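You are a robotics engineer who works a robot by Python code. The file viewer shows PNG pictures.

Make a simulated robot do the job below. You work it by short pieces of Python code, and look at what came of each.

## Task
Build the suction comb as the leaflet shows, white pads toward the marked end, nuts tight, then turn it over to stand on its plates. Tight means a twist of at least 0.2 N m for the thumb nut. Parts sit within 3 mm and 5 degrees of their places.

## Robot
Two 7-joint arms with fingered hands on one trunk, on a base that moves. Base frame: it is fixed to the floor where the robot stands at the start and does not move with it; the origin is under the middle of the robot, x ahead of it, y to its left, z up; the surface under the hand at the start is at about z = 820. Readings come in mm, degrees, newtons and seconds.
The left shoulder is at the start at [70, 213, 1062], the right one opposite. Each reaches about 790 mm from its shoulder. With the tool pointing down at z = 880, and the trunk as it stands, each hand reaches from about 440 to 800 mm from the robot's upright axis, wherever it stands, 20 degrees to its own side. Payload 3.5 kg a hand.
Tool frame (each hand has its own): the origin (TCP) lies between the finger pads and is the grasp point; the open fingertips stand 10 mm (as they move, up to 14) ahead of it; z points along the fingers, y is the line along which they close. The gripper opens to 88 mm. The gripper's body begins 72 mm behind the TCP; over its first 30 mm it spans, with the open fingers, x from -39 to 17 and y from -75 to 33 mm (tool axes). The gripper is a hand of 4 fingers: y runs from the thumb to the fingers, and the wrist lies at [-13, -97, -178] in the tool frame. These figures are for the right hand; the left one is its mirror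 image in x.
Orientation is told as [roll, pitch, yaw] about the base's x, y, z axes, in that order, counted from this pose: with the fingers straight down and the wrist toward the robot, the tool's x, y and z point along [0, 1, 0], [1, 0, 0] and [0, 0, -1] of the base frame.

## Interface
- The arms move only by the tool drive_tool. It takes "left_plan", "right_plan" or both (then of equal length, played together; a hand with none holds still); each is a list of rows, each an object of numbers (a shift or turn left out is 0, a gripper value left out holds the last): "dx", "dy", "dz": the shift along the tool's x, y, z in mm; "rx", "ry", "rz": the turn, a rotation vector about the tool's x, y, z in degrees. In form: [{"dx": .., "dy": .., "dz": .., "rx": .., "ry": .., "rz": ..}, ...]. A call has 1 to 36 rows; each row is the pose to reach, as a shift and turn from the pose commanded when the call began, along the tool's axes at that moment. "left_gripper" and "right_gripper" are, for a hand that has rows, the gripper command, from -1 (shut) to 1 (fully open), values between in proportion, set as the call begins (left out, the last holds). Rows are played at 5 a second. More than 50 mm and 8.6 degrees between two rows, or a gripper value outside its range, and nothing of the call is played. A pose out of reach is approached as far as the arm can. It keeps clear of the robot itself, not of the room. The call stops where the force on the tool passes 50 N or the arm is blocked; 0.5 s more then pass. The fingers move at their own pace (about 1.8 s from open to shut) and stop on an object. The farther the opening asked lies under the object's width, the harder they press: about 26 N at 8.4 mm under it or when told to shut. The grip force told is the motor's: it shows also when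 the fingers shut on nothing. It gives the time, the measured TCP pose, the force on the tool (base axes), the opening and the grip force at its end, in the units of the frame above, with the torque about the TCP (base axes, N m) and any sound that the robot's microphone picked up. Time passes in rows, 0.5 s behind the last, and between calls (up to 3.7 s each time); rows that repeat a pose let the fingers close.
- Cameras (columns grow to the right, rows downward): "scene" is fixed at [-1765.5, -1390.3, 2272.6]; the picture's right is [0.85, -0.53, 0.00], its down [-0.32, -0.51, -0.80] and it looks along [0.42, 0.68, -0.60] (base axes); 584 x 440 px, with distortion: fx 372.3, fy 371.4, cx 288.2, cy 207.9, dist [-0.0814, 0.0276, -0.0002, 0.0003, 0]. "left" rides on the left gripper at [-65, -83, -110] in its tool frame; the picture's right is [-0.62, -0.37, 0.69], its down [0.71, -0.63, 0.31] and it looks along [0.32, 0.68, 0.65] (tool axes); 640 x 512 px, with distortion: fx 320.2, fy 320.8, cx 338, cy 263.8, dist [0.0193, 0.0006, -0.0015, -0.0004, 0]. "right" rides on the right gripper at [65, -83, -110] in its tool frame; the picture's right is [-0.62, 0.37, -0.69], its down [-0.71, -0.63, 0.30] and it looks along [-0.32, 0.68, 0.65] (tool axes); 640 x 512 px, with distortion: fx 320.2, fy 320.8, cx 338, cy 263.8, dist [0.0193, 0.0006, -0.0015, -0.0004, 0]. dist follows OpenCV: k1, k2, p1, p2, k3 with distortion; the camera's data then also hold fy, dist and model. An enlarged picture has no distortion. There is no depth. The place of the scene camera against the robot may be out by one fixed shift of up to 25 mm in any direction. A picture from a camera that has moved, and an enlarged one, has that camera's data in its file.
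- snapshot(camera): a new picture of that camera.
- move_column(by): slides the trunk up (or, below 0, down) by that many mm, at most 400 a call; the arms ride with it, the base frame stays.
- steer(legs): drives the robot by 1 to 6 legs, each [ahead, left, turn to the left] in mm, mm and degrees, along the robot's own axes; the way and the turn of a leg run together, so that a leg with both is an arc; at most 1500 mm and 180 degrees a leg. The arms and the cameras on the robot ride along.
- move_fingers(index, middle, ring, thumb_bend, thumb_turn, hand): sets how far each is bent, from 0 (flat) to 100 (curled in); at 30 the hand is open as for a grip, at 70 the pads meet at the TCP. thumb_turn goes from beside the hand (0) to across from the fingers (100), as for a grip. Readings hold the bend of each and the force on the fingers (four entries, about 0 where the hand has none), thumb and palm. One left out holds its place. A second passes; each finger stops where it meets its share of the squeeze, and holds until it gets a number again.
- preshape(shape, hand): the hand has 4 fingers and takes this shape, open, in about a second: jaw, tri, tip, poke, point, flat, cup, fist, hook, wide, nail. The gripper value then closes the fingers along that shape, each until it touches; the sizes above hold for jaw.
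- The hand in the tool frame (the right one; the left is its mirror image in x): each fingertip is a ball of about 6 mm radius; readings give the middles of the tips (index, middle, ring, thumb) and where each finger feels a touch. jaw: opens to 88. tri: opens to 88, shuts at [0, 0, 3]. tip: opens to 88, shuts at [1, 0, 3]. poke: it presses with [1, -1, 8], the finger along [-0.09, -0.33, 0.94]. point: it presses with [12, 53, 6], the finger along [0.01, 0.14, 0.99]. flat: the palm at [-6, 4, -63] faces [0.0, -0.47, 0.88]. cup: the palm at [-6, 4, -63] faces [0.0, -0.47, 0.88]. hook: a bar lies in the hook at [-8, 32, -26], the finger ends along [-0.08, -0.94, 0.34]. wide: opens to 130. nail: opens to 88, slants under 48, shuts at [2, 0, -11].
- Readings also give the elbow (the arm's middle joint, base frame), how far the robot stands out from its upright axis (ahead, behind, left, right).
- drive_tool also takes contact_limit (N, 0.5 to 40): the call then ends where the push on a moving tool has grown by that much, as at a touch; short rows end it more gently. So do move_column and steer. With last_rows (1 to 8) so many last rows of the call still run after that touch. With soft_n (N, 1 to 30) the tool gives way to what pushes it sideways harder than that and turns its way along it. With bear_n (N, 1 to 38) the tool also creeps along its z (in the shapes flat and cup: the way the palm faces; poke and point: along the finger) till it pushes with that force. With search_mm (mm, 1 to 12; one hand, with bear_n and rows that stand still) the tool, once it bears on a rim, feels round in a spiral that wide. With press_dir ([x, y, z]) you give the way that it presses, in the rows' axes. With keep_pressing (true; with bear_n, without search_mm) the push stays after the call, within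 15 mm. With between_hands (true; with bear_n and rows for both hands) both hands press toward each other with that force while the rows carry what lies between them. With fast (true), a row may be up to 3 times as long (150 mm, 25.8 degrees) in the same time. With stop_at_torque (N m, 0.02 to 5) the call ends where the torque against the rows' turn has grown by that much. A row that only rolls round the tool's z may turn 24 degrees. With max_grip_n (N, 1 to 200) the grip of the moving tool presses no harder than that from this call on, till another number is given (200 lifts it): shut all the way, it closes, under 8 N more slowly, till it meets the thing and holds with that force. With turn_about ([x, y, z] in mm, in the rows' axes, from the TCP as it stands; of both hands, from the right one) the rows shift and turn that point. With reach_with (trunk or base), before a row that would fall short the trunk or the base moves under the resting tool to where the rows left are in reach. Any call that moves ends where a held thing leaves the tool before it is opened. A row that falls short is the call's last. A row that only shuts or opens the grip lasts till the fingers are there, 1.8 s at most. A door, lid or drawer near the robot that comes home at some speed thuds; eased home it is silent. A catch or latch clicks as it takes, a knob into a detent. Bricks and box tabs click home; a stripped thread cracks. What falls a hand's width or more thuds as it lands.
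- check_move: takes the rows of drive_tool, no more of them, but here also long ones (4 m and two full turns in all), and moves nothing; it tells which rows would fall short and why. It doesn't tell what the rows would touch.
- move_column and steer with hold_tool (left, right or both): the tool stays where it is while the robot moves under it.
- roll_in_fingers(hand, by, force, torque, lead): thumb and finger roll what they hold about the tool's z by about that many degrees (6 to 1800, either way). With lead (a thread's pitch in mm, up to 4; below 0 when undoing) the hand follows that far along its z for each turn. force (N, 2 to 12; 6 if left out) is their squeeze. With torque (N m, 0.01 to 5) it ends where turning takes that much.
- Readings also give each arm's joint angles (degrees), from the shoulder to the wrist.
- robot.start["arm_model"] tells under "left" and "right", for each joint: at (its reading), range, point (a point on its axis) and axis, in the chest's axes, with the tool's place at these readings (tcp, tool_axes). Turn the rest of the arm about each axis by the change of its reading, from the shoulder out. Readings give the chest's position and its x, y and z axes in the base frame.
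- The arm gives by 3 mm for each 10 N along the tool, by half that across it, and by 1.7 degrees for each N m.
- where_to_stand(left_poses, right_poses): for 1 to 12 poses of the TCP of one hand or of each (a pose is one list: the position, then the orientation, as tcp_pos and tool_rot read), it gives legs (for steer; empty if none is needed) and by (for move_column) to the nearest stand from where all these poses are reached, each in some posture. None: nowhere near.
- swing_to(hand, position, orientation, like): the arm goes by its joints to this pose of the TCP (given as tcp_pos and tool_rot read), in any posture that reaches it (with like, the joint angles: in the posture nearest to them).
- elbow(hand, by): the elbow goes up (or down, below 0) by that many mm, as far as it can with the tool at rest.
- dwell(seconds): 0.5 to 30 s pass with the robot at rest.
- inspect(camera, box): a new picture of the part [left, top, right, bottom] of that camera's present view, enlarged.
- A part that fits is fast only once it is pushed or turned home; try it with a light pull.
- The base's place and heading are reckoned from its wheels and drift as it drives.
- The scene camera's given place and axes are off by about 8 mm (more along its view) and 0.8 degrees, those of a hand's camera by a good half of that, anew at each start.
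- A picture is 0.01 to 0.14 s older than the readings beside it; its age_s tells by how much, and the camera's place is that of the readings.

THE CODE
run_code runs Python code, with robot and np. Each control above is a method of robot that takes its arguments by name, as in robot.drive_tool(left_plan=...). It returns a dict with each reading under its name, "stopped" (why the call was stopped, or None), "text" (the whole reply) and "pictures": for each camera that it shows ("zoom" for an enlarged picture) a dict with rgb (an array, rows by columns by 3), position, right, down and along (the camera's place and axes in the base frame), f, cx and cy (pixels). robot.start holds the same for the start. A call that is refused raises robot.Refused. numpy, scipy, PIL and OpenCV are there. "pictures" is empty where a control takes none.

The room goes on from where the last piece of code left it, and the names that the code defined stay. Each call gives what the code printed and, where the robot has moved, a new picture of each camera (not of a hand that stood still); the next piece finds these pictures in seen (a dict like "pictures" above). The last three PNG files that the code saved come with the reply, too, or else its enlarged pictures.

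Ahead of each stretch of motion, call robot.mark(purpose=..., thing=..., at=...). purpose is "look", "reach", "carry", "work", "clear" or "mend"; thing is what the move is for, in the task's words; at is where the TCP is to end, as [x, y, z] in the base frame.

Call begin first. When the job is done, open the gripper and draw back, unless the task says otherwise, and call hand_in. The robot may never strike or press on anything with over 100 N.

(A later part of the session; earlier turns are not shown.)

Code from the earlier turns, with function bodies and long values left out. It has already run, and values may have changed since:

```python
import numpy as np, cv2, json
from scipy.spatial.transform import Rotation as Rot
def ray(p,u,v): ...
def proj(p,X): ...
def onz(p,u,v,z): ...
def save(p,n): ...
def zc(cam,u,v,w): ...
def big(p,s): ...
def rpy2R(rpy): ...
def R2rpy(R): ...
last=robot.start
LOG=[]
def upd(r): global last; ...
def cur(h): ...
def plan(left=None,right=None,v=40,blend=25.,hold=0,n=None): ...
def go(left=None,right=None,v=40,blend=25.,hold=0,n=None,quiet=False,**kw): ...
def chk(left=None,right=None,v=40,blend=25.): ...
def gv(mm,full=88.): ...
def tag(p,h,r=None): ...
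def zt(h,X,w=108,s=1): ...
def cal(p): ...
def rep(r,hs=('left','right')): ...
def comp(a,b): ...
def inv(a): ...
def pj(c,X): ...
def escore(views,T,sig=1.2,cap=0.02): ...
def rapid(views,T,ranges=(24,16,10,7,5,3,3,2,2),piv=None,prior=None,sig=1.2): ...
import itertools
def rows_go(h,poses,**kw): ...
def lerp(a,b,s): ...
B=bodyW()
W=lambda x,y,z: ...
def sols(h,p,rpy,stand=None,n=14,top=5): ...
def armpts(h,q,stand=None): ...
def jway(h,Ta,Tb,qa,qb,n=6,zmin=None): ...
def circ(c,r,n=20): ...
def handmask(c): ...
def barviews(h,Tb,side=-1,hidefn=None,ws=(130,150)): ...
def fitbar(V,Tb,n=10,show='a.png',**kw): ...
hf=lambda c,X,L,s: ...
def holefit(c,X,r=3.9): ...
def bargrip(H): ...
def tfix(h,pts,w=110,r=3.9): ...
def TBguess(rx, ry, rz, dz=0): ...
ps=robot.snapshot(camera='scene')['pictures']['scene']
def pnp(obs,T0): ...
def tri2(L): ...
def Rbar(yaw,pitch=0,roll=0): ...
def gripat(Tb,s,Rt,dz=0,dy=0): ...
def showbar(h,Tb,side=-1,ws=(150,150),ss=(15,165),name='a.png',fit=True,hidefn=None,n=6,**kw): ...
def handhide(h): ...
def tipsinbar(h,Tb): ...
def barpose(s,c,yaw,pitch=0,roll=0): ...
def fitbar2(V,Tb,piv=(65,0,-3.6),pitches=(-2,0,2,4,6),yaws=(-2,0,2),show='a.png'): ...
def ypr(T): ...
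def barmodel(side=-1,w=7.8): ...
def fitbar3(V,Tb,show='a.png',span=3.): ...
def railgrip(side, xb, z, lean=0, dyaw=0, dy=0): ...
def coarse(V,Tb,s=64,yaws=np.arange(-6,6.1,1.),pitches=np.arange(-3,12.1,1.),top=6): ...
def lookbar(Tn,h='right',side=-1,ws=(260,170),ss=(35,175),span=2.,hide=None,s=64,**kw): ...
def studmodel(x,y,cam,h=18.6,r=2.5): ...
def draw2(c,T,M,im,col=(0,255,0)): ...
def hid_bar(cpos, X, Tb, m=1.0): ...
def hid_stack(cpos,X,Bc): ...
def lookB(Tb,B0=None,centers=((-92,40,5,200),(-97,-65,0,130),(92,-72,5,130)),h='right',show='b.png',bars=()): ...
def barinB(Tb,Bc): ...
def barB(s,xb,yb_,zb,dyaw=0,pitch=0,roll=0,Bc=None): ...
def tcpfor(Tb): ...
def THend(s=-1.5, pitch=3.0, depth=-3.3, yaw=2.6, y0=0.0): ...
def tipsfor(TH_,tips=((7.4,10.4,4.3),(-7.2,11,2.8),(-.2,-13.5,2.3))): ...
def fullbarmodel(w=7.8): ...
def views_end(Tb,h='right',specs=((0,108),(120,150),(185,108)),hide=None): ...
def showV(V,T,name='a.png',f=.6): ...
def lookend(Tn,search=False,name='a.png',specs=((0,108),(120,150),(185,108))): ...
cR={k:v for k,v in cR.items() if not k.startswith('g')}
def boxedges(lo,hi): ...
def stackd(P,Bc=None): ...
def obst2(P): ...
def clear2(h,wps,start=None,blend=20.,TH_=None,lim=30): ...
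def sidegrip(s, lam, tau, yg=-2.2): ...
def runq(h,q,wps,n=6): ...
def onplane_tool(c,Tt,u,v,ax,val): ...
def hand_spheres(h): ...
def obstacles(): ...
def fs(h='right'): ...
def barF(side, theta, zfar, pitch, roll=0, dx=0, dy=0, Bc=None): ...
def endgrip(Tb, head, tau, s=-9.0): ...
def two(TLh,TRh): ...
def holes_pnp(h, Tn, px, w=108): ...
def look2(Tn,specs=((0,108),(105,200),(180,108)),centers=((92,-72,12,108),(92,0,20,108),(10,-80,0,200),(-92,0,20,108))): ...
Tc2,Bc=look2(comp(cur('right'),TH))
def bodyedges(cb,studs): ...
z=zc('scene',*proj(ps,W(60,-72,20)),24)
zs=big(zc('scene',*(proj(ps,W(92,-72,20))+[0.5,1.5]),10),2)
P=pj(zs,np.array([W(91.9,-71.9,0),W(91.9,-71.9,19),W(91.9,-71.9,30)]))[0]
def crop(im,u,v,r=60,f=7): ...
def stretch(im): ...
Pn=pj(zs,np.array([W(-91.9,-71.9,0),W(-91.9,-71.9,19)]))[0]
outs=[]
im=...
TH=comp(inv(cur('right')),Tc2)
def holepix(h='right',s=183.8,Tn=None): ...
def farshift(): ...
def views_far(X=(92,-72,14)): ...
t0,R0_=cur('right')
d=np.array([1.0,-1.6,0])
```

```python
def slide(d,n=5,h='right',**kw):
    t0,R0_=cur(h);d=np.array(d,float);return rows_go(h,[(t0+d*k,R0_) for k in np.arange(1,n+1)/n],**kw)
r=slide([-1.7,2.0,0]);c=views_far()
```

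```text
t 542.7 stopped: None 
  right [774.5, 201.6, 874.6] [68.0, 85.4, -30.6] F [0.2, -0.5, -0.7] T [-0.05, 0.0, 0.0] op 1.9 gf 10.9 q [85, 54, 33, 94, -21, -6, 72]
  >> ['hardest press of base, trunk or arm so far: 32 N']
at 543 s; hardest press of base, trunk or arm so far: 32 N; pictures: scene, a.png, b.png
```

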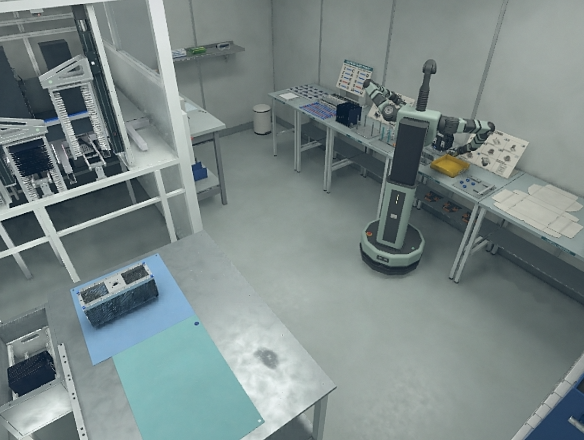

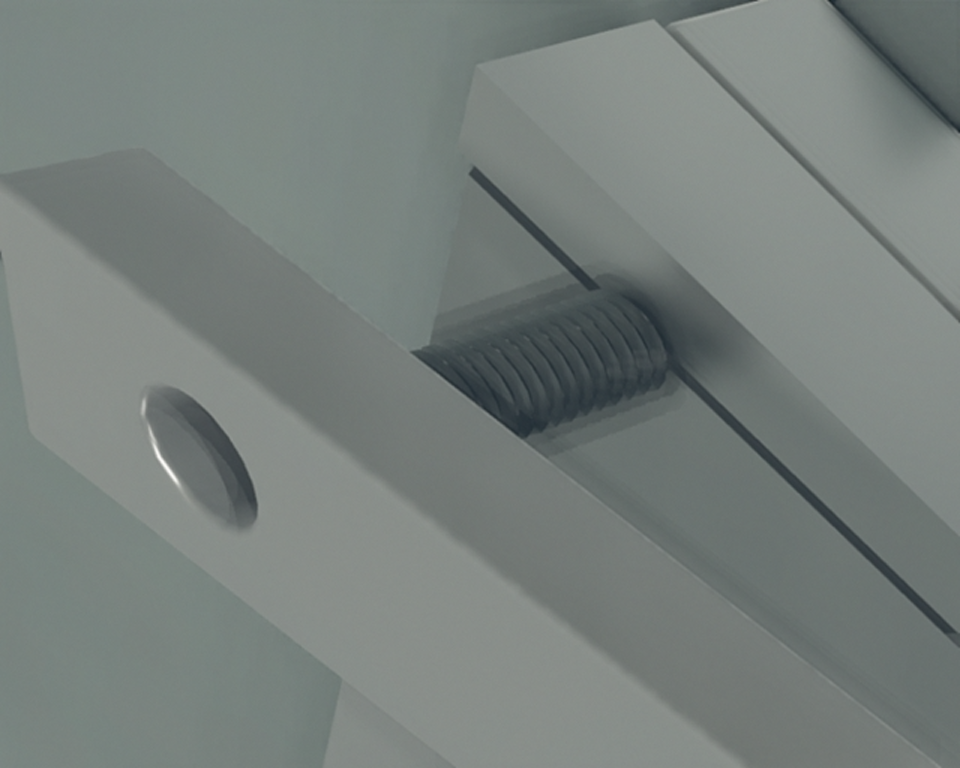

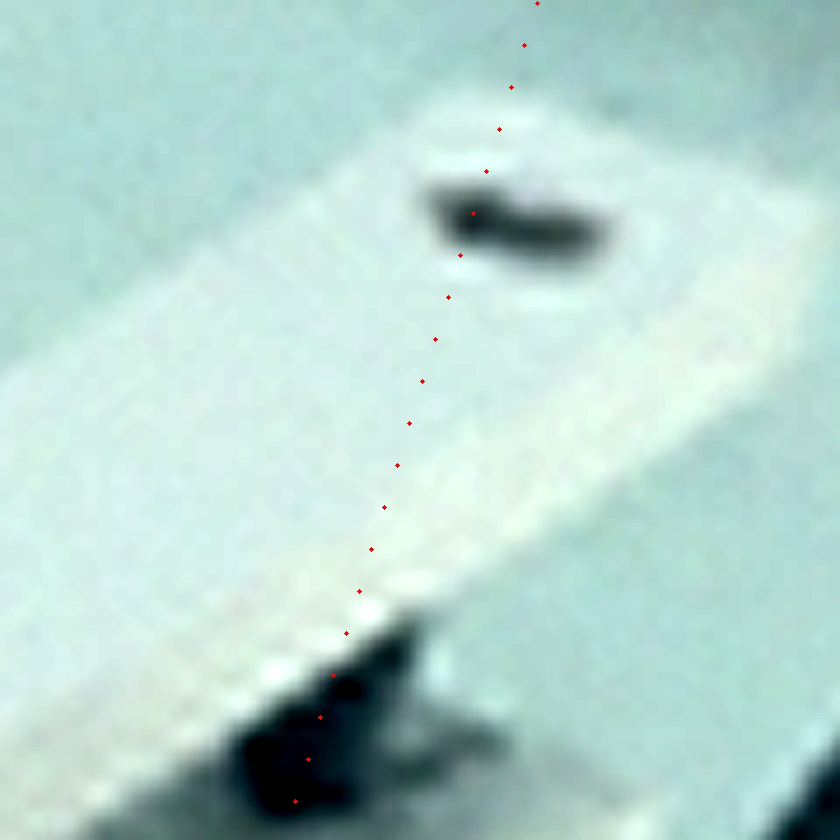

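```python
r=slide([-0.6,1.9,0],4);c=views_far()
```

```text
t 544.0 stopped: None 
  right [773.5, 203.1, 875.0] [68.0, 85.4, -30.6] F [0.2, -0.1, -0.8] T [-0.01, 0.0, 0.02] op 1.9 gf 10.6 q [85, 54, 33, 94, -21, -6, 72]
  >> ['hardest press of base, trunk or arm so far: 32 N']
at 544 s; hardest press of base, trunk or arm so far: 32 N; pictures: scene, a.png, b.png
```

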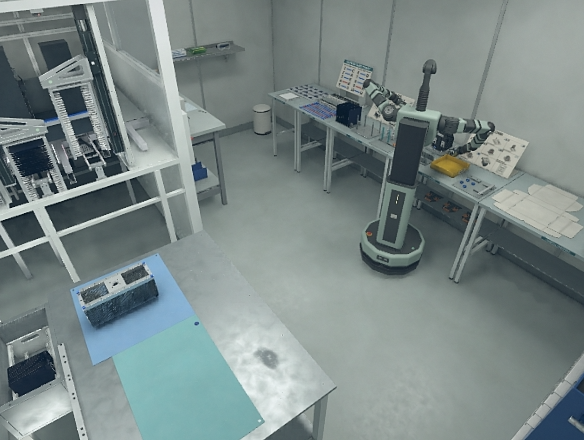

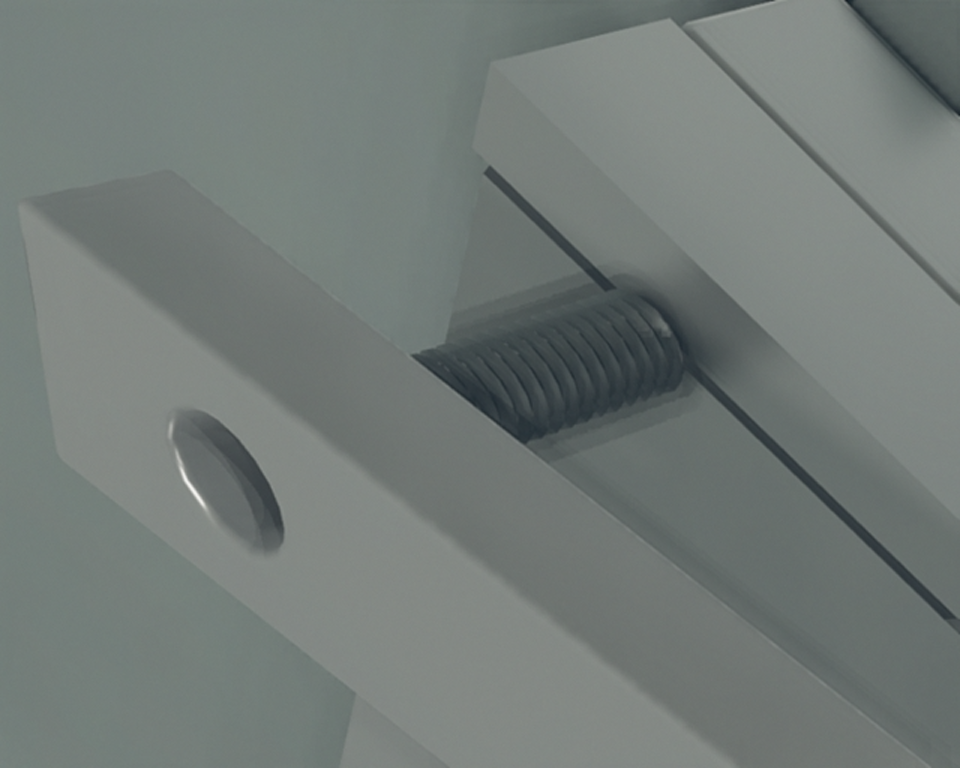

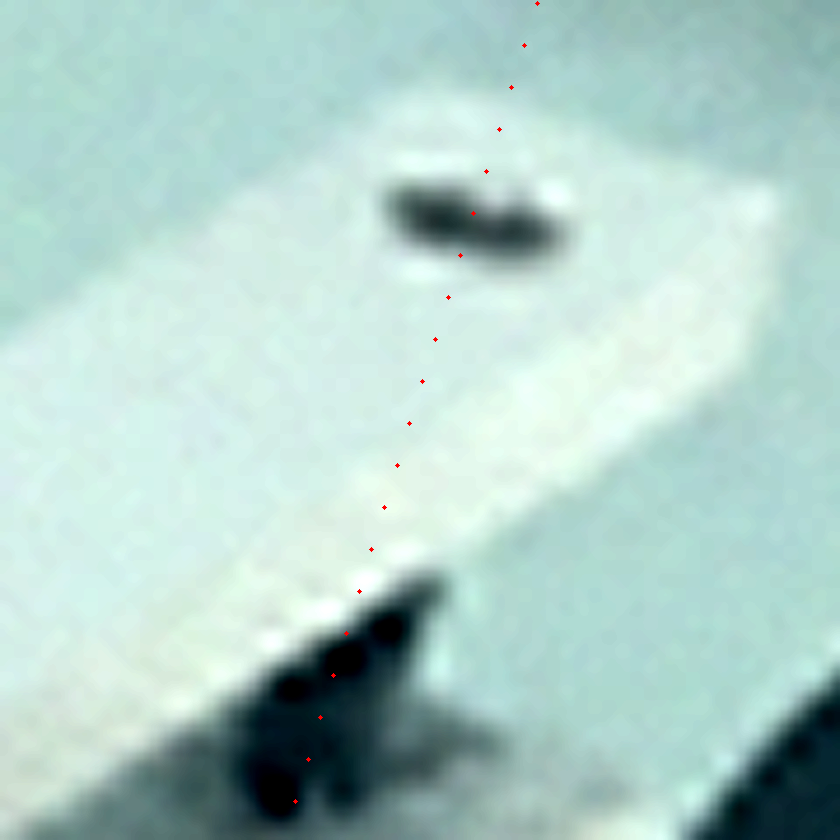

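```python
Xb=onz(c,633,335,844.4);print('base',Xb-W(91.9,-71.9,0))
def onaxis(c,u,v,Xb):
    d=ray(c,u,v);o=c['position'];t=((Xb-o)[:2]@d[:2])/(d[:2]@d[:2]);X=o+t*d;return (X-Xb).round(2)
print('hole top',onaxis(c,226,482,Xb))
Tn=holes_pnp('right',comp(cur('right'),TH),[(400,401),(86,158)])
Tc3=lookend(Tn,specs=((0,108),(105,200),(180,108)),name='b.png');_=barinB(Tc3,B);fs()
```

```text
base [ 0.05 -0.63  0.  ]
hole top [-0.41  0.25 25.33]
bar [727.88 197.53 881.26] [12.73  3.47  1.11] [0.66, 0.62, 0.62, 0.6] tips [[54.0, -3.7, -10.6], [40.7, -0.4, -11.5], [46.7, -3.0, 4.5]] rel [172.69  21.46 -88.4 ]
 in body: ypr [13.81  3.47  1.11] s at near stud -5.1 under there [ -92.4 -118.1   29.9] near hole [ -87.4 -116.9   29.6] far hole [ 90.8 -73.1  18.5] far end [103.  -70.1  17.7]
  t 544.0 [67.0, 70.0, 100.0, 69.0, 100.0] [[6.0, 8.0, 4.0], [-7.6, 7.1, 2.2], [-20.6, -7.7, -52.4], [1.1, -7.9, 1.6]] 1.9 10.6 [6.5, 5.0, 0.0, 0.0, 10.8, 0.1]
at 544 s; hardest press of base, trunk or arm so far: 32 N; pictures: b.png
```

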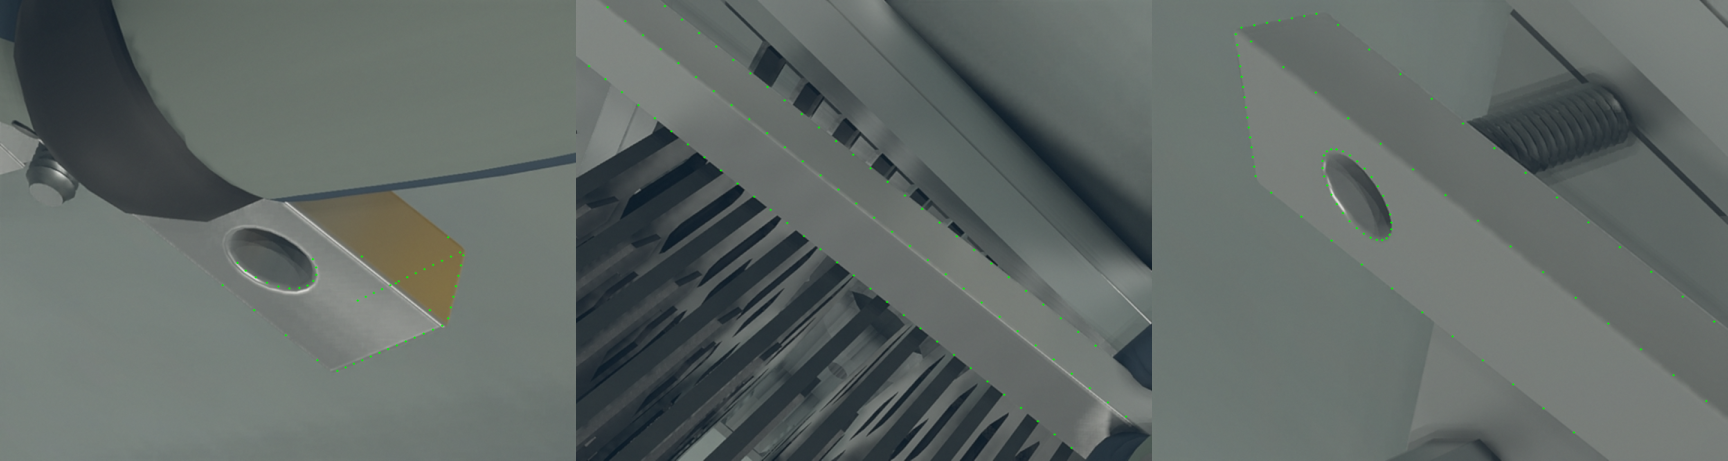

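```python
robot.mark(purpose='work',thing='bar',at=(cur('right')[0]+[0,0,-12]).tolist())
r=upd(robot.move_column(by=-5));rep(r,['right']);print(r['chest position']);fs();c=views_far()
```

```text
t 544.8 stopped: None 
  right [773.7, 204.8, 870.9] [68.1, 85.4, -30.5] F [0.6, 0.0, -0.1] T [-0.01, 0.03, -0.03] op 1.9 gf 11.6 q [85, 54, 34, 94, -21, -6, 72]
  >> ['hardest press of base, trunk or arm so far: 32 N']
[225.6, 161.8, 1254.1]
  t 544.8 [67.0, 70.0, 100.0, 69.0, 100.0] [[6.5, 9.2, 4.2], [-7.6, 7.1, 2.2], [-20.6, -7.7, -52.4], [1.1, -7.9, 1.6]] 1.9 11.6 [6.8, 4.6, 0.1, 0.0, 10.8, 0.0]
at 545 s; hardest press of base, trunk or arm so far: 32 N; pictures: scene, right, left, a.png, b.png
```

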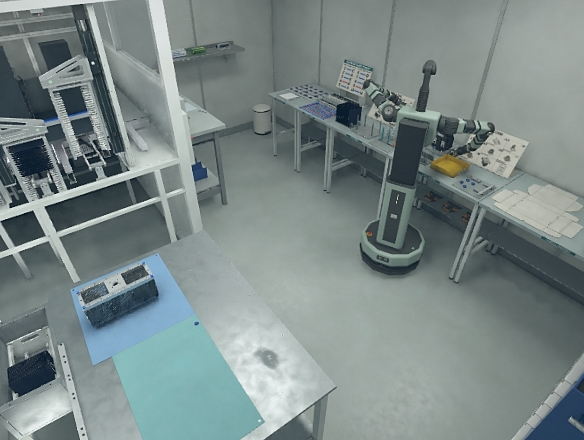

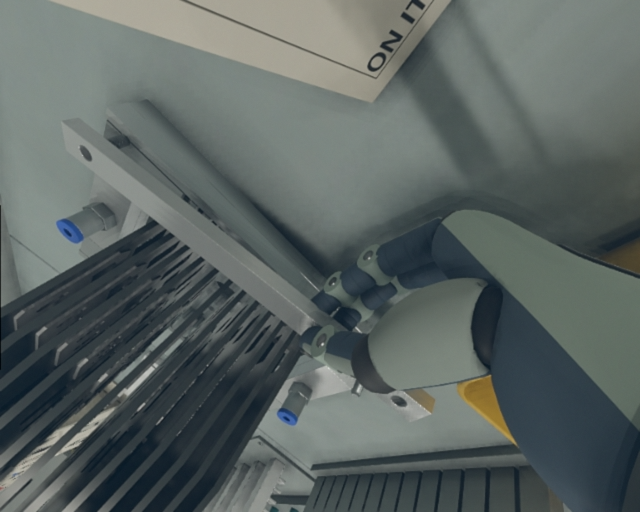

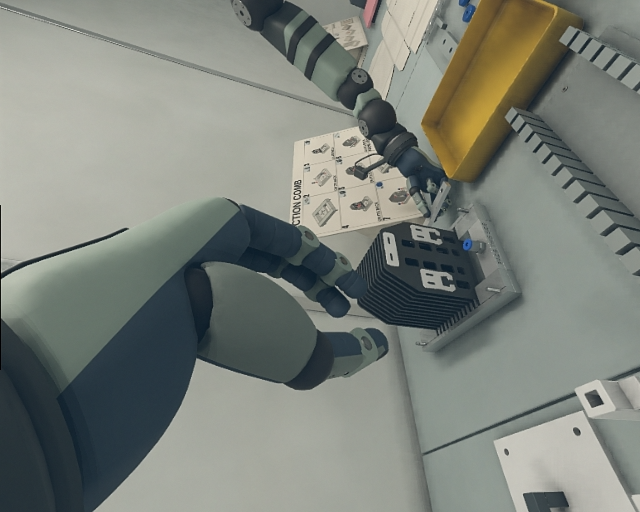

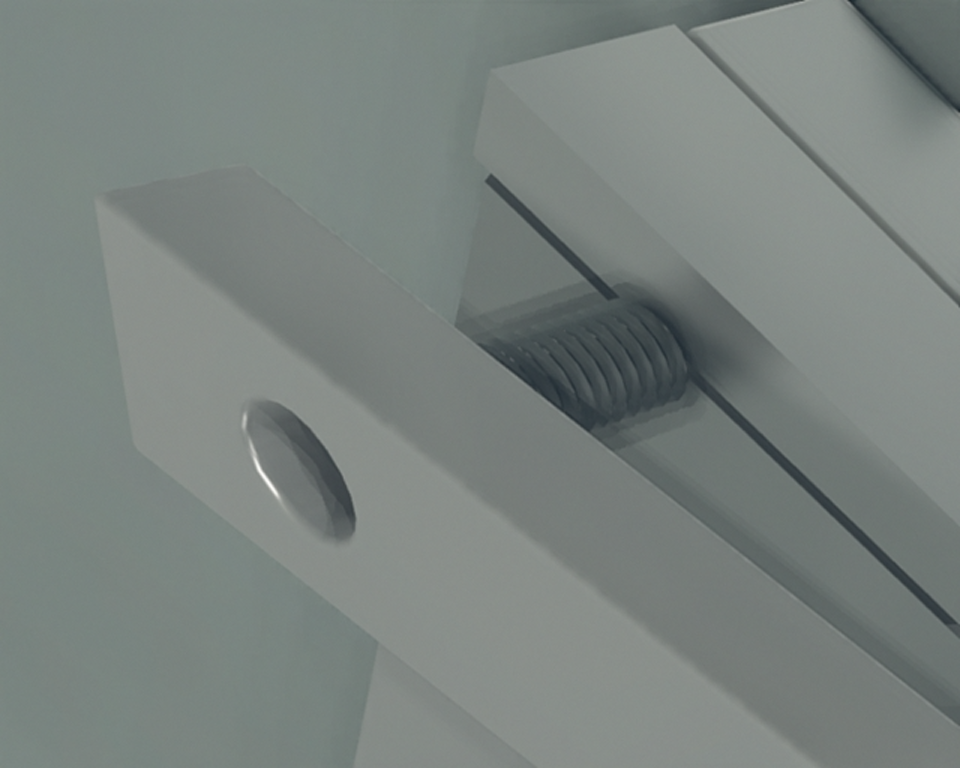

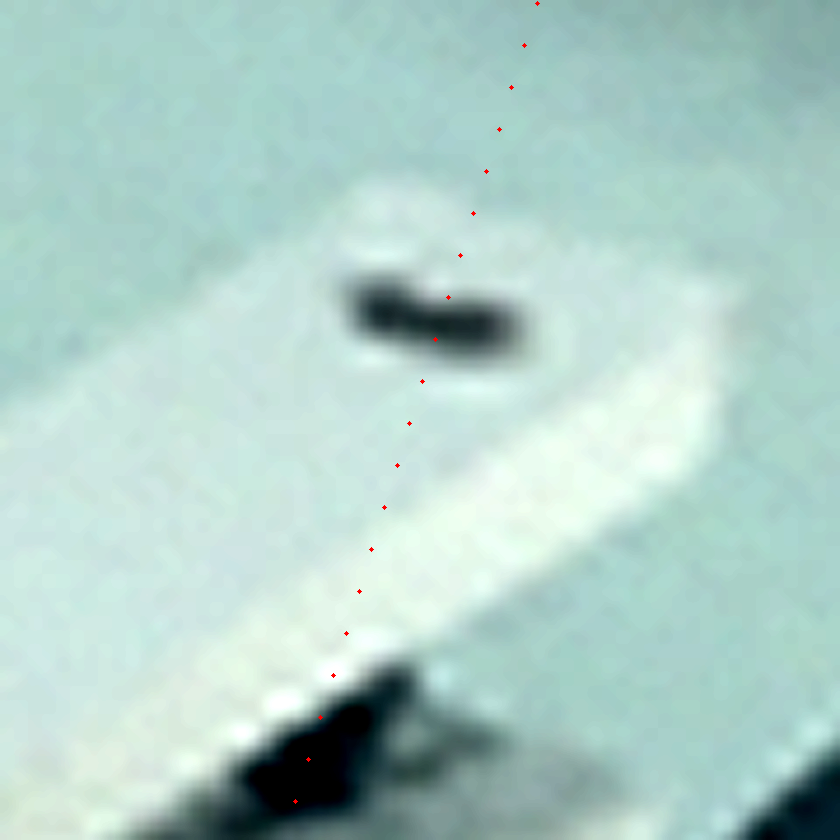

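```python
t0,R0_=cur('right');ax=Tc3[1][:,1]
r=rows_go('right',[(t0+[0,0,-0.5*k],Rot.from_rotvec(ax*2.6*k,degrees=True).as_matrix()@R0_) for k in (.25,.5,.75,1)]);fs();c=views_far()
TH=comp(inv((Tc3[0]*0+LOG[-3]['right_tcp_pos'],rpy2R(LOG[-3]['right_tool_rot']))),Tc3)
Tc4=lookend(comp(cur('right'),TH),search=False,specs=((0,108),(105,200),(180,108)),name='b.png');_=barinB(Tc4,B)
```

```text
t 545.9 stopped: None 
  right [773.5, 204.9, 870.6] [35.3, 86.5, -63.7] F [0.3, 0.8, -0.4] T [0.01, -0.02, 0.0] op 1.9 gf 11.0 q [86, 54, 33, 94, -18, -7, 74]
  >> ['hardest press of base, trunk or arm so far: 32 N']
  t 545.9 [67.0, 70.0, 100.0, 69.0, 100.0] [[6.0, 8.1, 4.1], [-7.6, 7.1, 2.2], [-20.6, -7.7, -52.4], [1.1, -7.9, 1.6]] 1.9 11.0 [5.6, 5.5, 0.0, 0.0, 10.8, 0.0]
bar [725.6  201.97 878.3 ] [11.54  5.8   3.04] [0.13, 0.13, 0.12, 0.12] tips [[56.0, -6.0, -9.9], [42.6, -3.0, -10.8], [48.7, -4.9, 5.4]] rel [172.85  20.76 -86.1 ]
 in body: ypr [12.62  5.8   3.04] s at near stud -2.7 under there [ -92.7 -112.9   26.9] near hole [ -90.1 -112.3   26.7] far hole [ 88.3 -72.4   8.1] far end [100.6 -69.6   6.8]
at 546 s; hardest press of base, trunk or arm so far: 32 N; pictures: scene, right, a.png, b.png
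```

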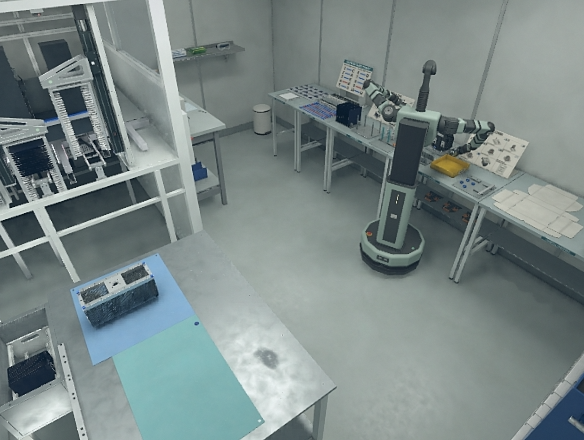

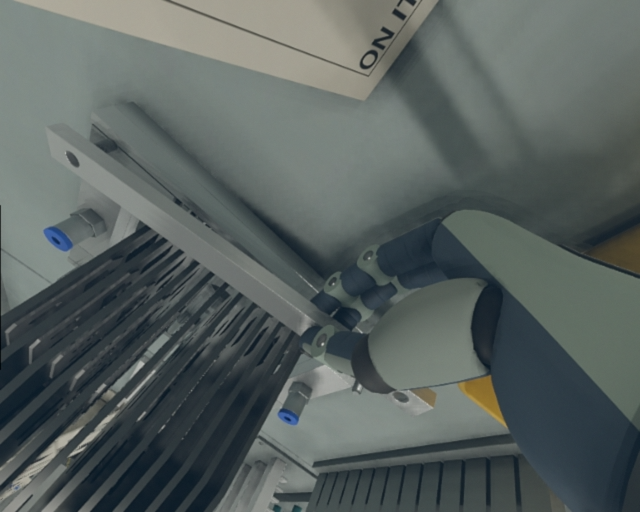

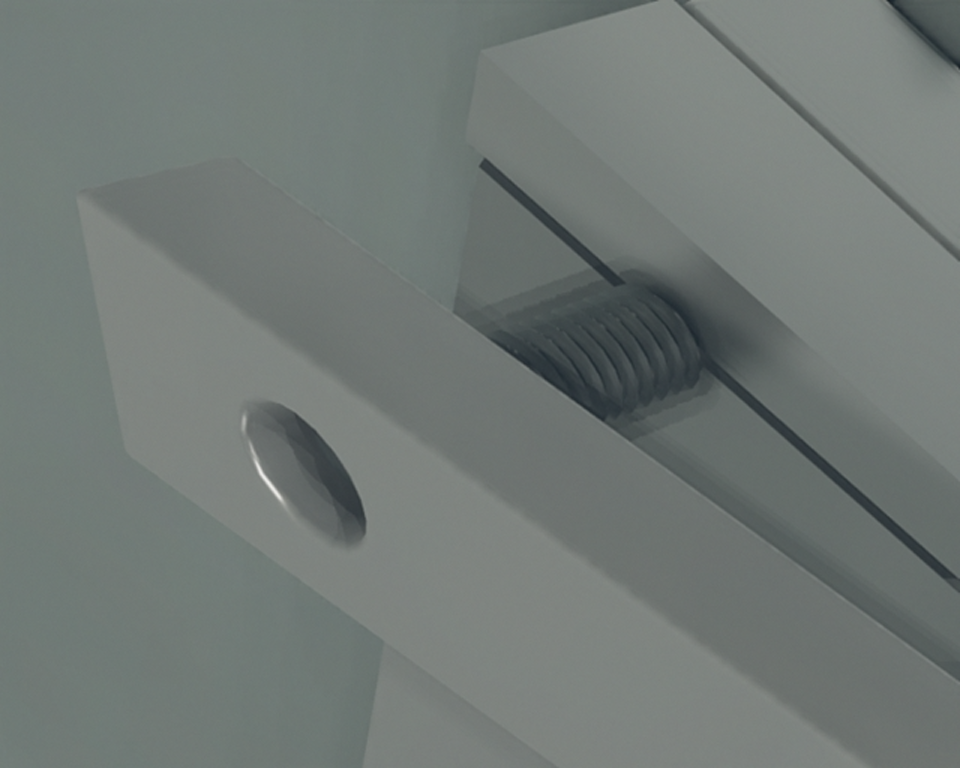

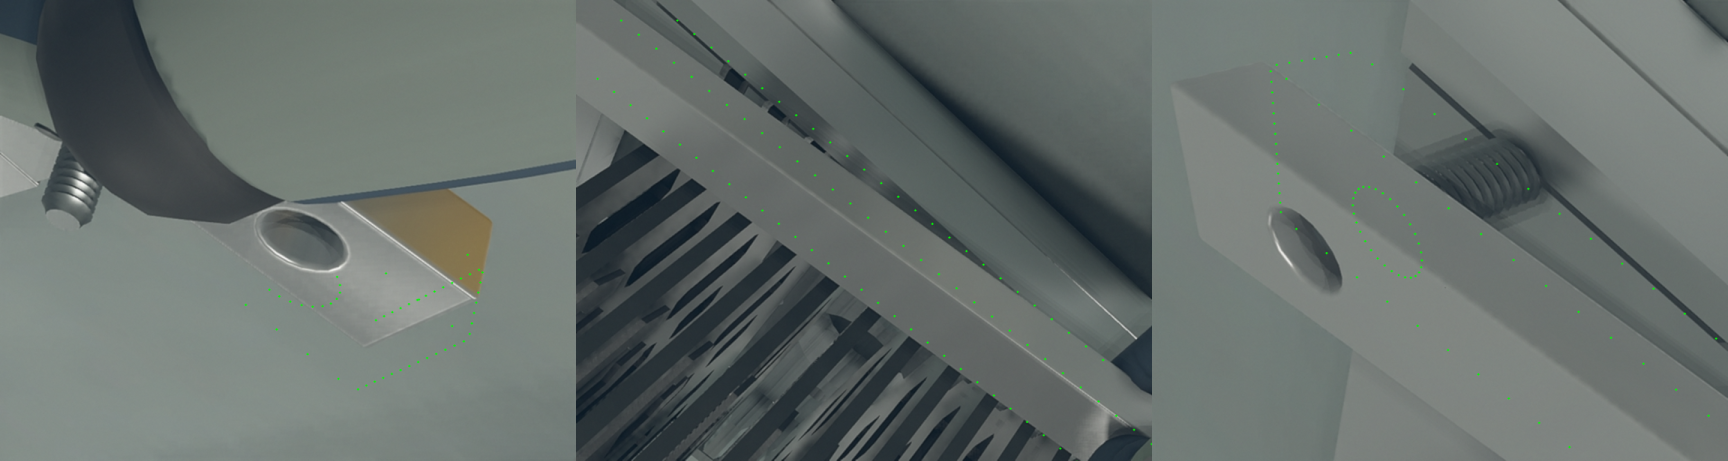

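```python
Tn=holes_pnp('right',comp(cur('right'),TH),[(401,397),(72,159)])
Tc4=lookend(Tn,specs=((0,108),(105,200),(180,108)),name='b.png');_=barinB(Tc4,B)
print('hole top',onaxis(c,304,474,onz(c,650,330,844.4)))
st=(225,161,28,last['chest position'][2])
GL=endgrip(Tc4,-30,8);print(GL[0],R2rpy(GL[1]))
PL=(GL[0]-GL[1]@[0,0,22],GL[1])
TL0=cur('left');print(TL0[0],R2rpy(TL0[1]),TL0[1])
mid=[lerp(TL0,PL,0.5)];mid=[(np.array([610,390,1010.]),mid[0][1]),(PL[0]-GL[1]@[0,0,30]+[0,0,35],PL[1])]
q=runq('left',np.array(last['left_joint angles']),[TL0]+mid+[PL,GL]);print(clear2('left',mid+[PL,GL]),two(GL,cur('right')))
chk(left=mid+[PL],v=36)
```

```text
bar [727.99 199.37 876.67] [12.81  3.53  1.12] [0.66, 0.63, 0.63, 0.62] tips [[53.6, -3.8, -10.8], [40.2, -0.5, -11.1], [46.9, -3.1, 4.7]] rel [175.32  21.98 -87.22]
 in body: ypr [13.89  3.53  1.12] s at near stud -5.2 under there [ -92.4 -116.3   25.3] near hole [ -87.3 -115.1   25. ] far hole [ 90.8 -71.   13.7] far end [103.  -68.   12.9]
hole top [-0.5  0.3 21. ]
[716.34 198.94 874.03] [  0.  82. 150.]
[ 578.4  533.3 1105.9] [ 23.7 -15.6 -74.7] [[ 0.85  0.25  0.45]
 [ 0.35 -0.93 -0.13]
 [ 0.39  0.27 -0.88]]
   [ 610.  390. 1010.] [  54.   31. -115.] [ 130   -3    1  120  -43    5 -169] 60 3 0.0
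   [672. 225. 916.] [  0.  82. 150.] [  99  -21   49  117   56   61 -170] 127 2 74.0
   [697. 210. 877.] [  0.  82. 150.] [  93  -21   48  112   56   62 -170] 6 2 102.5
   [716. 199. 874.] [  0.  82. 150.] [  94  -21   51  108   56   56 -170] 6 2 109.6
{('hand', 'rackbase'): (np.float64(15.3), 0.95, 11), ('hand', 'tray'): (np.float64(0.5), 1.0, 1), ('hand', 'body'): (np.float64(17.8), 1.0, 5), ('hand', 'table'): (np.float64(22.8), 1.0, 6)} (np.float64(19.5), (np.int64(1), np.int64(12)))
rows 25
left hand would fall short: row 14, 15, 16, 17, 18, 19, 20, 21, 22, 23, 24, 25 (row 14: the arm would meet the robot's body; short by 12.0 mm and 5.0 degrees; another posture of the arm reaches the last pose; with reach_with the robot looks for a place from which the rows are in reach)
left fingertips at the last pose, as now bent (base frame): [[702.0, 216.0, 865.0], [696.0, 204.0, 865.0], [648.0, 215.0, 891.0], [702.0, 208.0, 894.0]]
at 546 s; hardest press of base, trunk or arm so far: 32 N; pictures: scene, b.png
```

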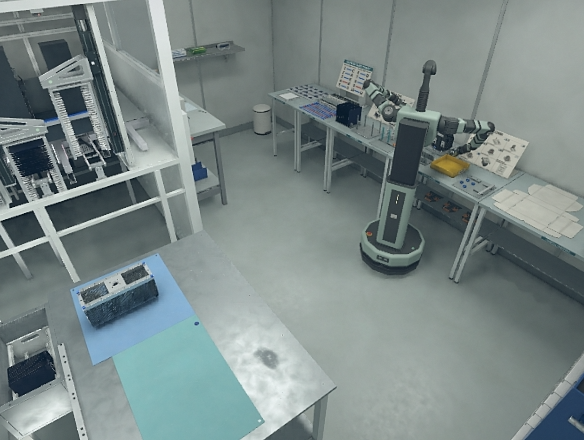

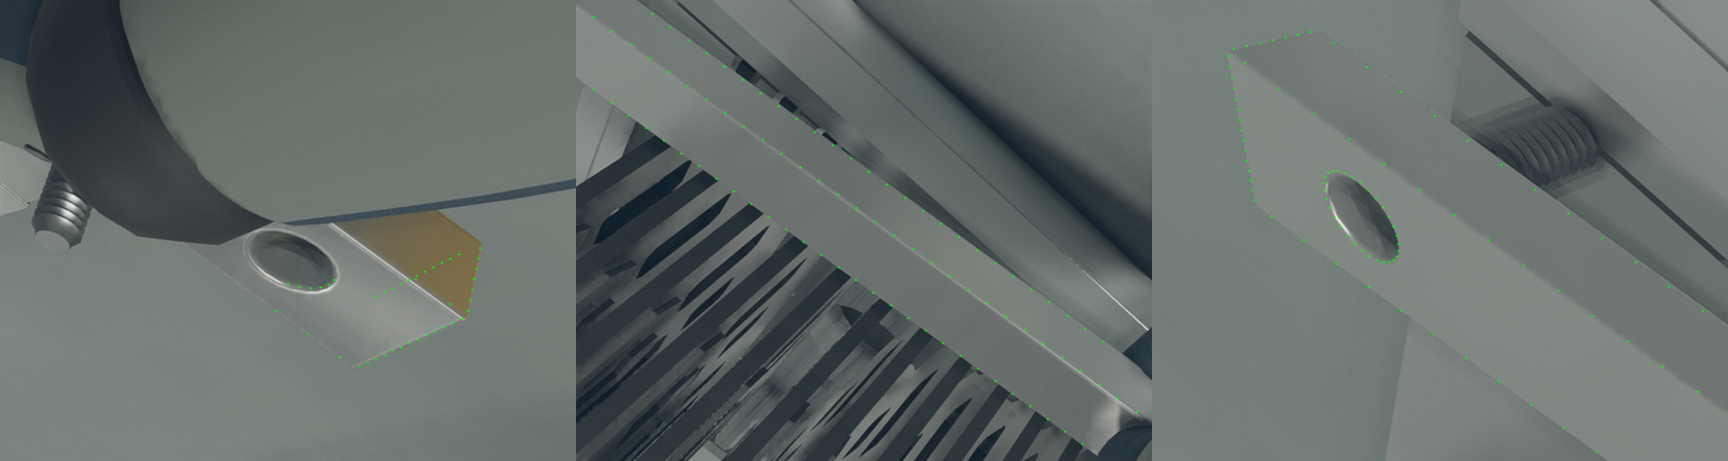

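```python
PL2=(PL[0]-GL[1]@[0,0,25]+[0,0,40],PL[1])
for T_ in (PL2,PL,GL): sols('left',T_[0],R2rpy(T_[1]),n=12,top=3);print()
```

```text
    37 [ 56.  14.  92. 101.  32.  42.  81.] [ 380.  532. 1092.]
    28 [ 83.   5.  59. 102.  17.  35. 109.] [ 442.  519. 1206.]

    32 [ 44.   9. 100.  89.  26.  41.  62.] [ 360.  494. 1044.]
    31 [60.  8. 79. 89. 21. 35. 82.] [ 403.  510. 1101.]

    28 [45.  5. 99. 82. 26. 39. 61.] [ 374.  477. 1048.]
    22 [73. -1. 62. 83. 15. 29. 99.] [ 445.  481. 1155.]
at 546 s; hardest press of base, trunk or arm so far: 32 N; pictures: none, as the robot has not moved
```

```python
def armgap(ql,qr):
    A=armpts('left',ql);C=armpts('right',qr);return round(np.linalg.norm(A[:,None]-C[None],axis=2).min()-110)
ws_=jway('left',cur('left'),PL2,last['left_joint angles'],[83,5,59,102,17,35,109],n=6)
wl=ws_[1:-1]+[PL2,PL]
for w_ in wl: print(w_[0].round(),R2rpy(w_[1]).round(),two(w_,cur('right'))[0])
print(clear2('left',wl),armgap(np.array([73,-1,62,83,15,29,99.]),np.array(last['right_joint angles'])))
pl=plan(left=wl,v=40);print(len(pl['left_plan']));print(robot.check_move(**pl)['text'] if len(pl['left_plan'])<=36 else 'long')
```

```text
joint travel [-52. -45.  34.  -3.  22.  75. 228.] arm clear {}
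[ 598.  497. 1063.] [ -6. -14. -41.] 361.9
[ 622.  446. 1024.] [-29.  -1. -10.] 294.7
[648. 388. 990.] [-44.  17.  16.] 224.4
[670. 330. 961.] [-54.  38.  39.] 159.0
[681. 274. 937.] [-58.  62.  65.] 107.6
[676. 222. 921.] [  0.  82. 150.] 75.7
[697. 210. 877.] [  0.  82. 150.] 41.3
{('hand', 'rackbase'): (np.float64(16.0), 1.0, 18), ('hand', 'tray'): (np.float64(13.2), 1.0, 1), ('hand', 'body'): (np.float64(23.2), 1.0, 3), ('hand', 'table'): (np.float64(25.8), 1.0, 6)} 176
34
left hand would fall short: row 26, 27, 28, 29, 30, 31, 32, 33, 34 (row 26: joint 2, 7 at its end (1 is at the shoulder); short by 3.0 mm and 86.0 degrees; another posture of the arm reaches the last pose; with reach_with the robot looks for a place from which the rows are in reach)
left fingertips at the last pose, as now bent (base frame): [[702.0, 216.0, 865.0], [696.0, 204.0, 865.0], [648.0, 215.0, 891.0], [702.0, 208.0, 894.0]]
at 546 s; hardest press of base, trunk or arm so far: 32 N; pictures: scene
```

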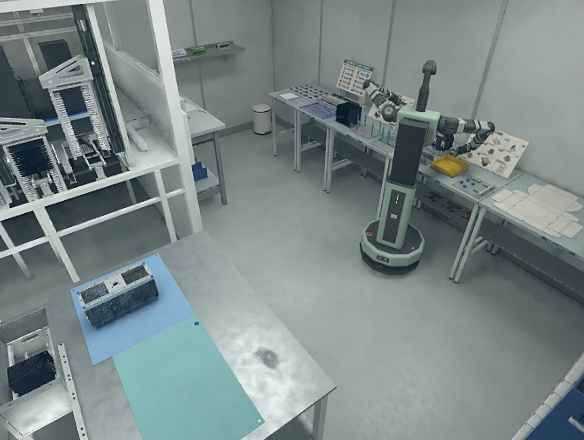

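```python
robot.mark(purpose='reach',thing='bar',at=GL[0].tolist())
pl=plan(left=wl[:4],v=40);print(len(pl['left_plan']),robot.check_move(**pl)['text'])
r=upd(robot.preshape(shape='tip',hand='left'));fs('left')
r=go(left=wl[:4],v=40,left_gripper=gv(20),max_grip_n=8);fs('left');fs()
pl=plan(left=wl[4:],v=36);print(len(pl['left_plan']),robot.check_move(**pl)['text'])
```

```text
23 every row is in reach
left fingertips at the last pose, as now bent (base frame): [[685.0, 334.0, 957.0], [674.0, 335.0, 947.0], [639.0, 370.0, 974.0], [662.0, 320.0, 970.0]]
  t 546.8 [32.0, 91.0, 95.0, 36.0, 98.0] [[-1.0, 45.9, 2.8], [7.2, -2.3, -37.2], [21.3, -5.9, -47.3], [0.5, -49.0, 1.7]] 78.1 0.0 [0.1, 0.1, 0.0, 0.0, 0.0, 0.1]
t 552.9 stopped: None 
  left [671.4, 330.4, 961.7] [-54.6, 38.2, 39.2] F [0.1, 1.1, 0.7] T [0.03, 0.0, -0.06] op 19.3 gf 0.1 q [95, 25, 57, 104, 17, 12, 28]
  >> ['hardest press of base, trunk or arm so far: 32 N']
  t 552.9 [60.0, 93.0, 95.0, 60.0, 100.0] [[0.3, 16.4, 3.8], [7.0, -2.8, -39.5], [21.3, -5.9, -47.3], [0.5, -16.4, 1.8]] 19.3 0.1 [0.0, 0.0, 0.1, 0.0, 0.0, 0.0]
  t 552.9 [67.0, 70.0, 100.0, 69.0, 100.0] [[6.0, 8.1, 4.1], [-7.6, 7.1, 2.2], [-20.6, -7.7, -52.4], [1.1, -7.9, 1.6]] 1.7 10.7 [5.6, 5.5, 0.1, 0.1, 10.7, 0.1]
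16 every row is in reach
left fingertips at the last pose, as now bent (base frame): [[698.0, 209.0, 862.0], [659.0, 223.0, 886.0], [646.0, 214.0, 890.0], [700.0, 208.0, 895.0]]
at 553 s; hardest press of base, trunk or arm so far: 32 N; pictures: scene, left
```

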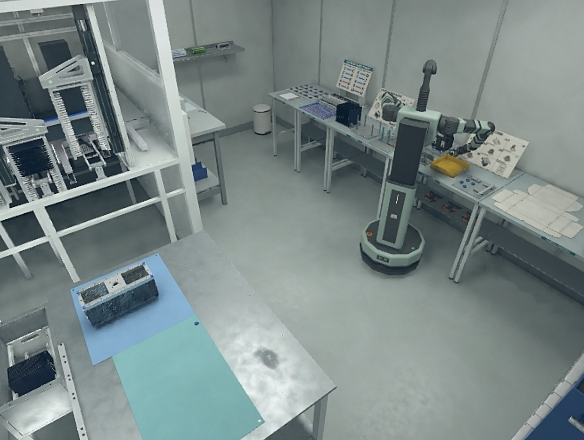

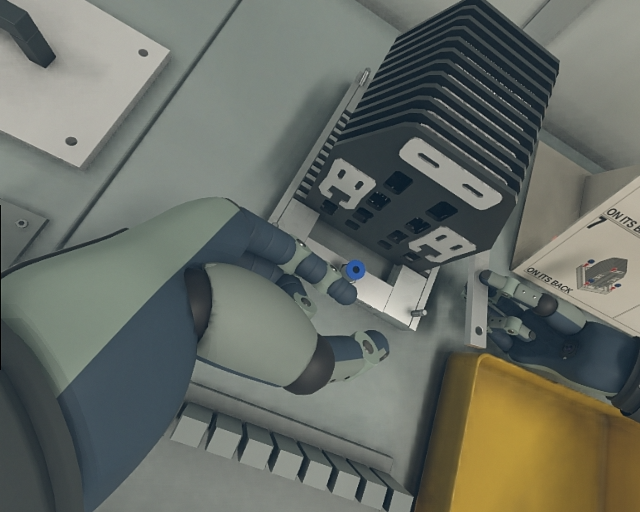

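```python
r=go(left=wl[4:],v=36,hold=1);fs('left');rep(r,['right'])
z=tag(zc('left',*proj(last['pictures']['left'],GL[0]),160),'left');cL=cal(big(z,2));im=draw2(cL,Tc4,fullbarmodel(),cL['rgb'].copy());save(im,'a.png')
z=tag(zc('right',400,410,160),'right');cR=cal(big(z,2));save(cR,'b.png')
print(tipsinbar('left',Tc4))
```

```text
t 556.7 stopped: None 
  left [695.5, 209.8, 877.4] [-0.1, 81.9, 149.7] F [0.3, 0.8, 0.1] T [-0.01, 0.02, 0.02] op 19.3 gf 0.0 q [66, 7, 71, 91, 18, 35, 90]
  >> ['hardest press of base, trunk or arm so far: 32 N']
  t 556.7 [60.0, 93.0, 95.0, 60.0, 100.0] [[0.3, 16.4, 3.8], [7.0, -2.8, -39.5], [21.3, -5.9, -47.3], [0.5, -16.4, 1.8]] 19.3 0.0 [0.0, 0.1, 0.1, 0.1, 0.1, 0.0]
t 556.7 stopped: None 
  right [772.9, 202.7, 870.6] [35.1, 86.5, -63.9] F [-0.5, 0.3, -1.6] T [0.01, -0.03, 0.02] op 1.7 gf 10.6 q [86, 54, 33, 94, -18, -7, 74]
  >> ['hardest press of base, trunk or arm so far: 32 N']
Traceback (most recent call last):
  File "code270", line 2, in <module>
    z=tag(zc('left',*proj(last['pictures']['left'],GL[0]),160),'left');cL=cal(big(z,2));im=draw2(cL,Tc4,fullbarmodel(),cL['rgb'].copy());save(im,'a.png')
                          ~~~~~~~~~~~~~~~~^^^^^^^^
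KeyError: 'left'
at 557 s; hardest press of base, trunk or arm so far: 32 N; pictures: scene, left
```

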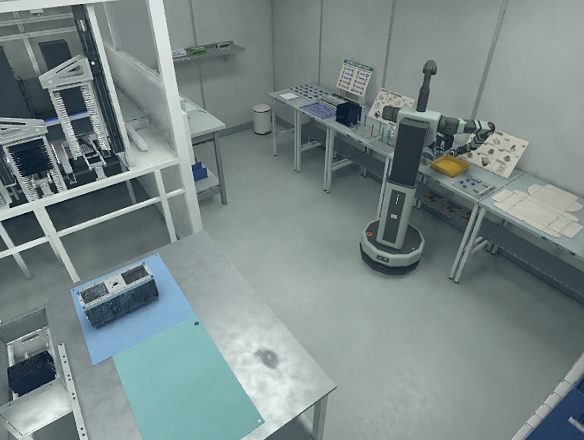

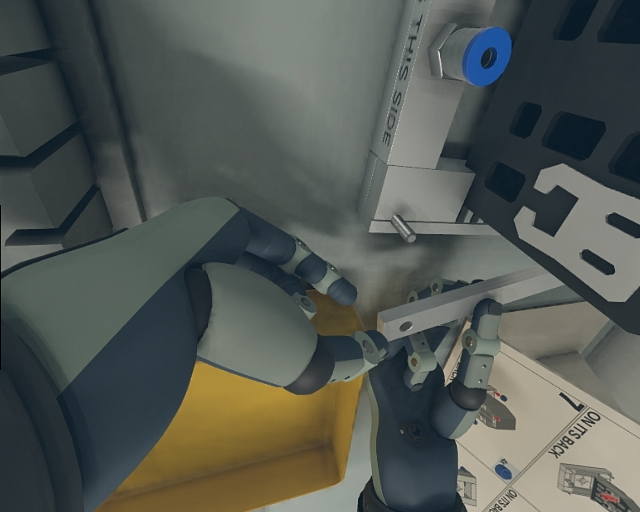

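```python
def snap(h): return robot.snapshot(camera=h)['pictures'][h]
z=tag(zc('left',385,300,160),'left');cL=cal(big(z,2));im=draw2(cL,Tc4,fullbarmodel(),cL['rgb'].copy())
im=draw2(cL,B,studmodel(-91.9,-71.9,B[1].T@(cL['position']-B[0]),18.4,2.9),im,(255,0,0));save(im,'a.png')
z=tag(zc('right',420,420,160),'right');cR=cal(big(z,2));im=cR['rgb'].copy();TLc=cur('left')
for t in (0,3):
    uv,C=pj(cR,(TLc[0]+TLc[1]@last['left_fingertips'][t])[None]);cv2.circle(im,(int(uv[0,0]),int(uv[0,1])),int(6.5*cR['f']/C[0,2]),(0,255,0),1)
save(draw2(cR,Tc4,circ((0,0,0),3.9),im),'b.png')
print(tipsinbar('left',Tc4))
```

```text
[[-27.5, 15.8, -18.1], [-62.9, 38.8, 4.4], [-27.7, 14.5, 14.8]]
at 557 s; hardest press of base, trunk or arm so far: 32 N; pictures: a.png, b.png
```

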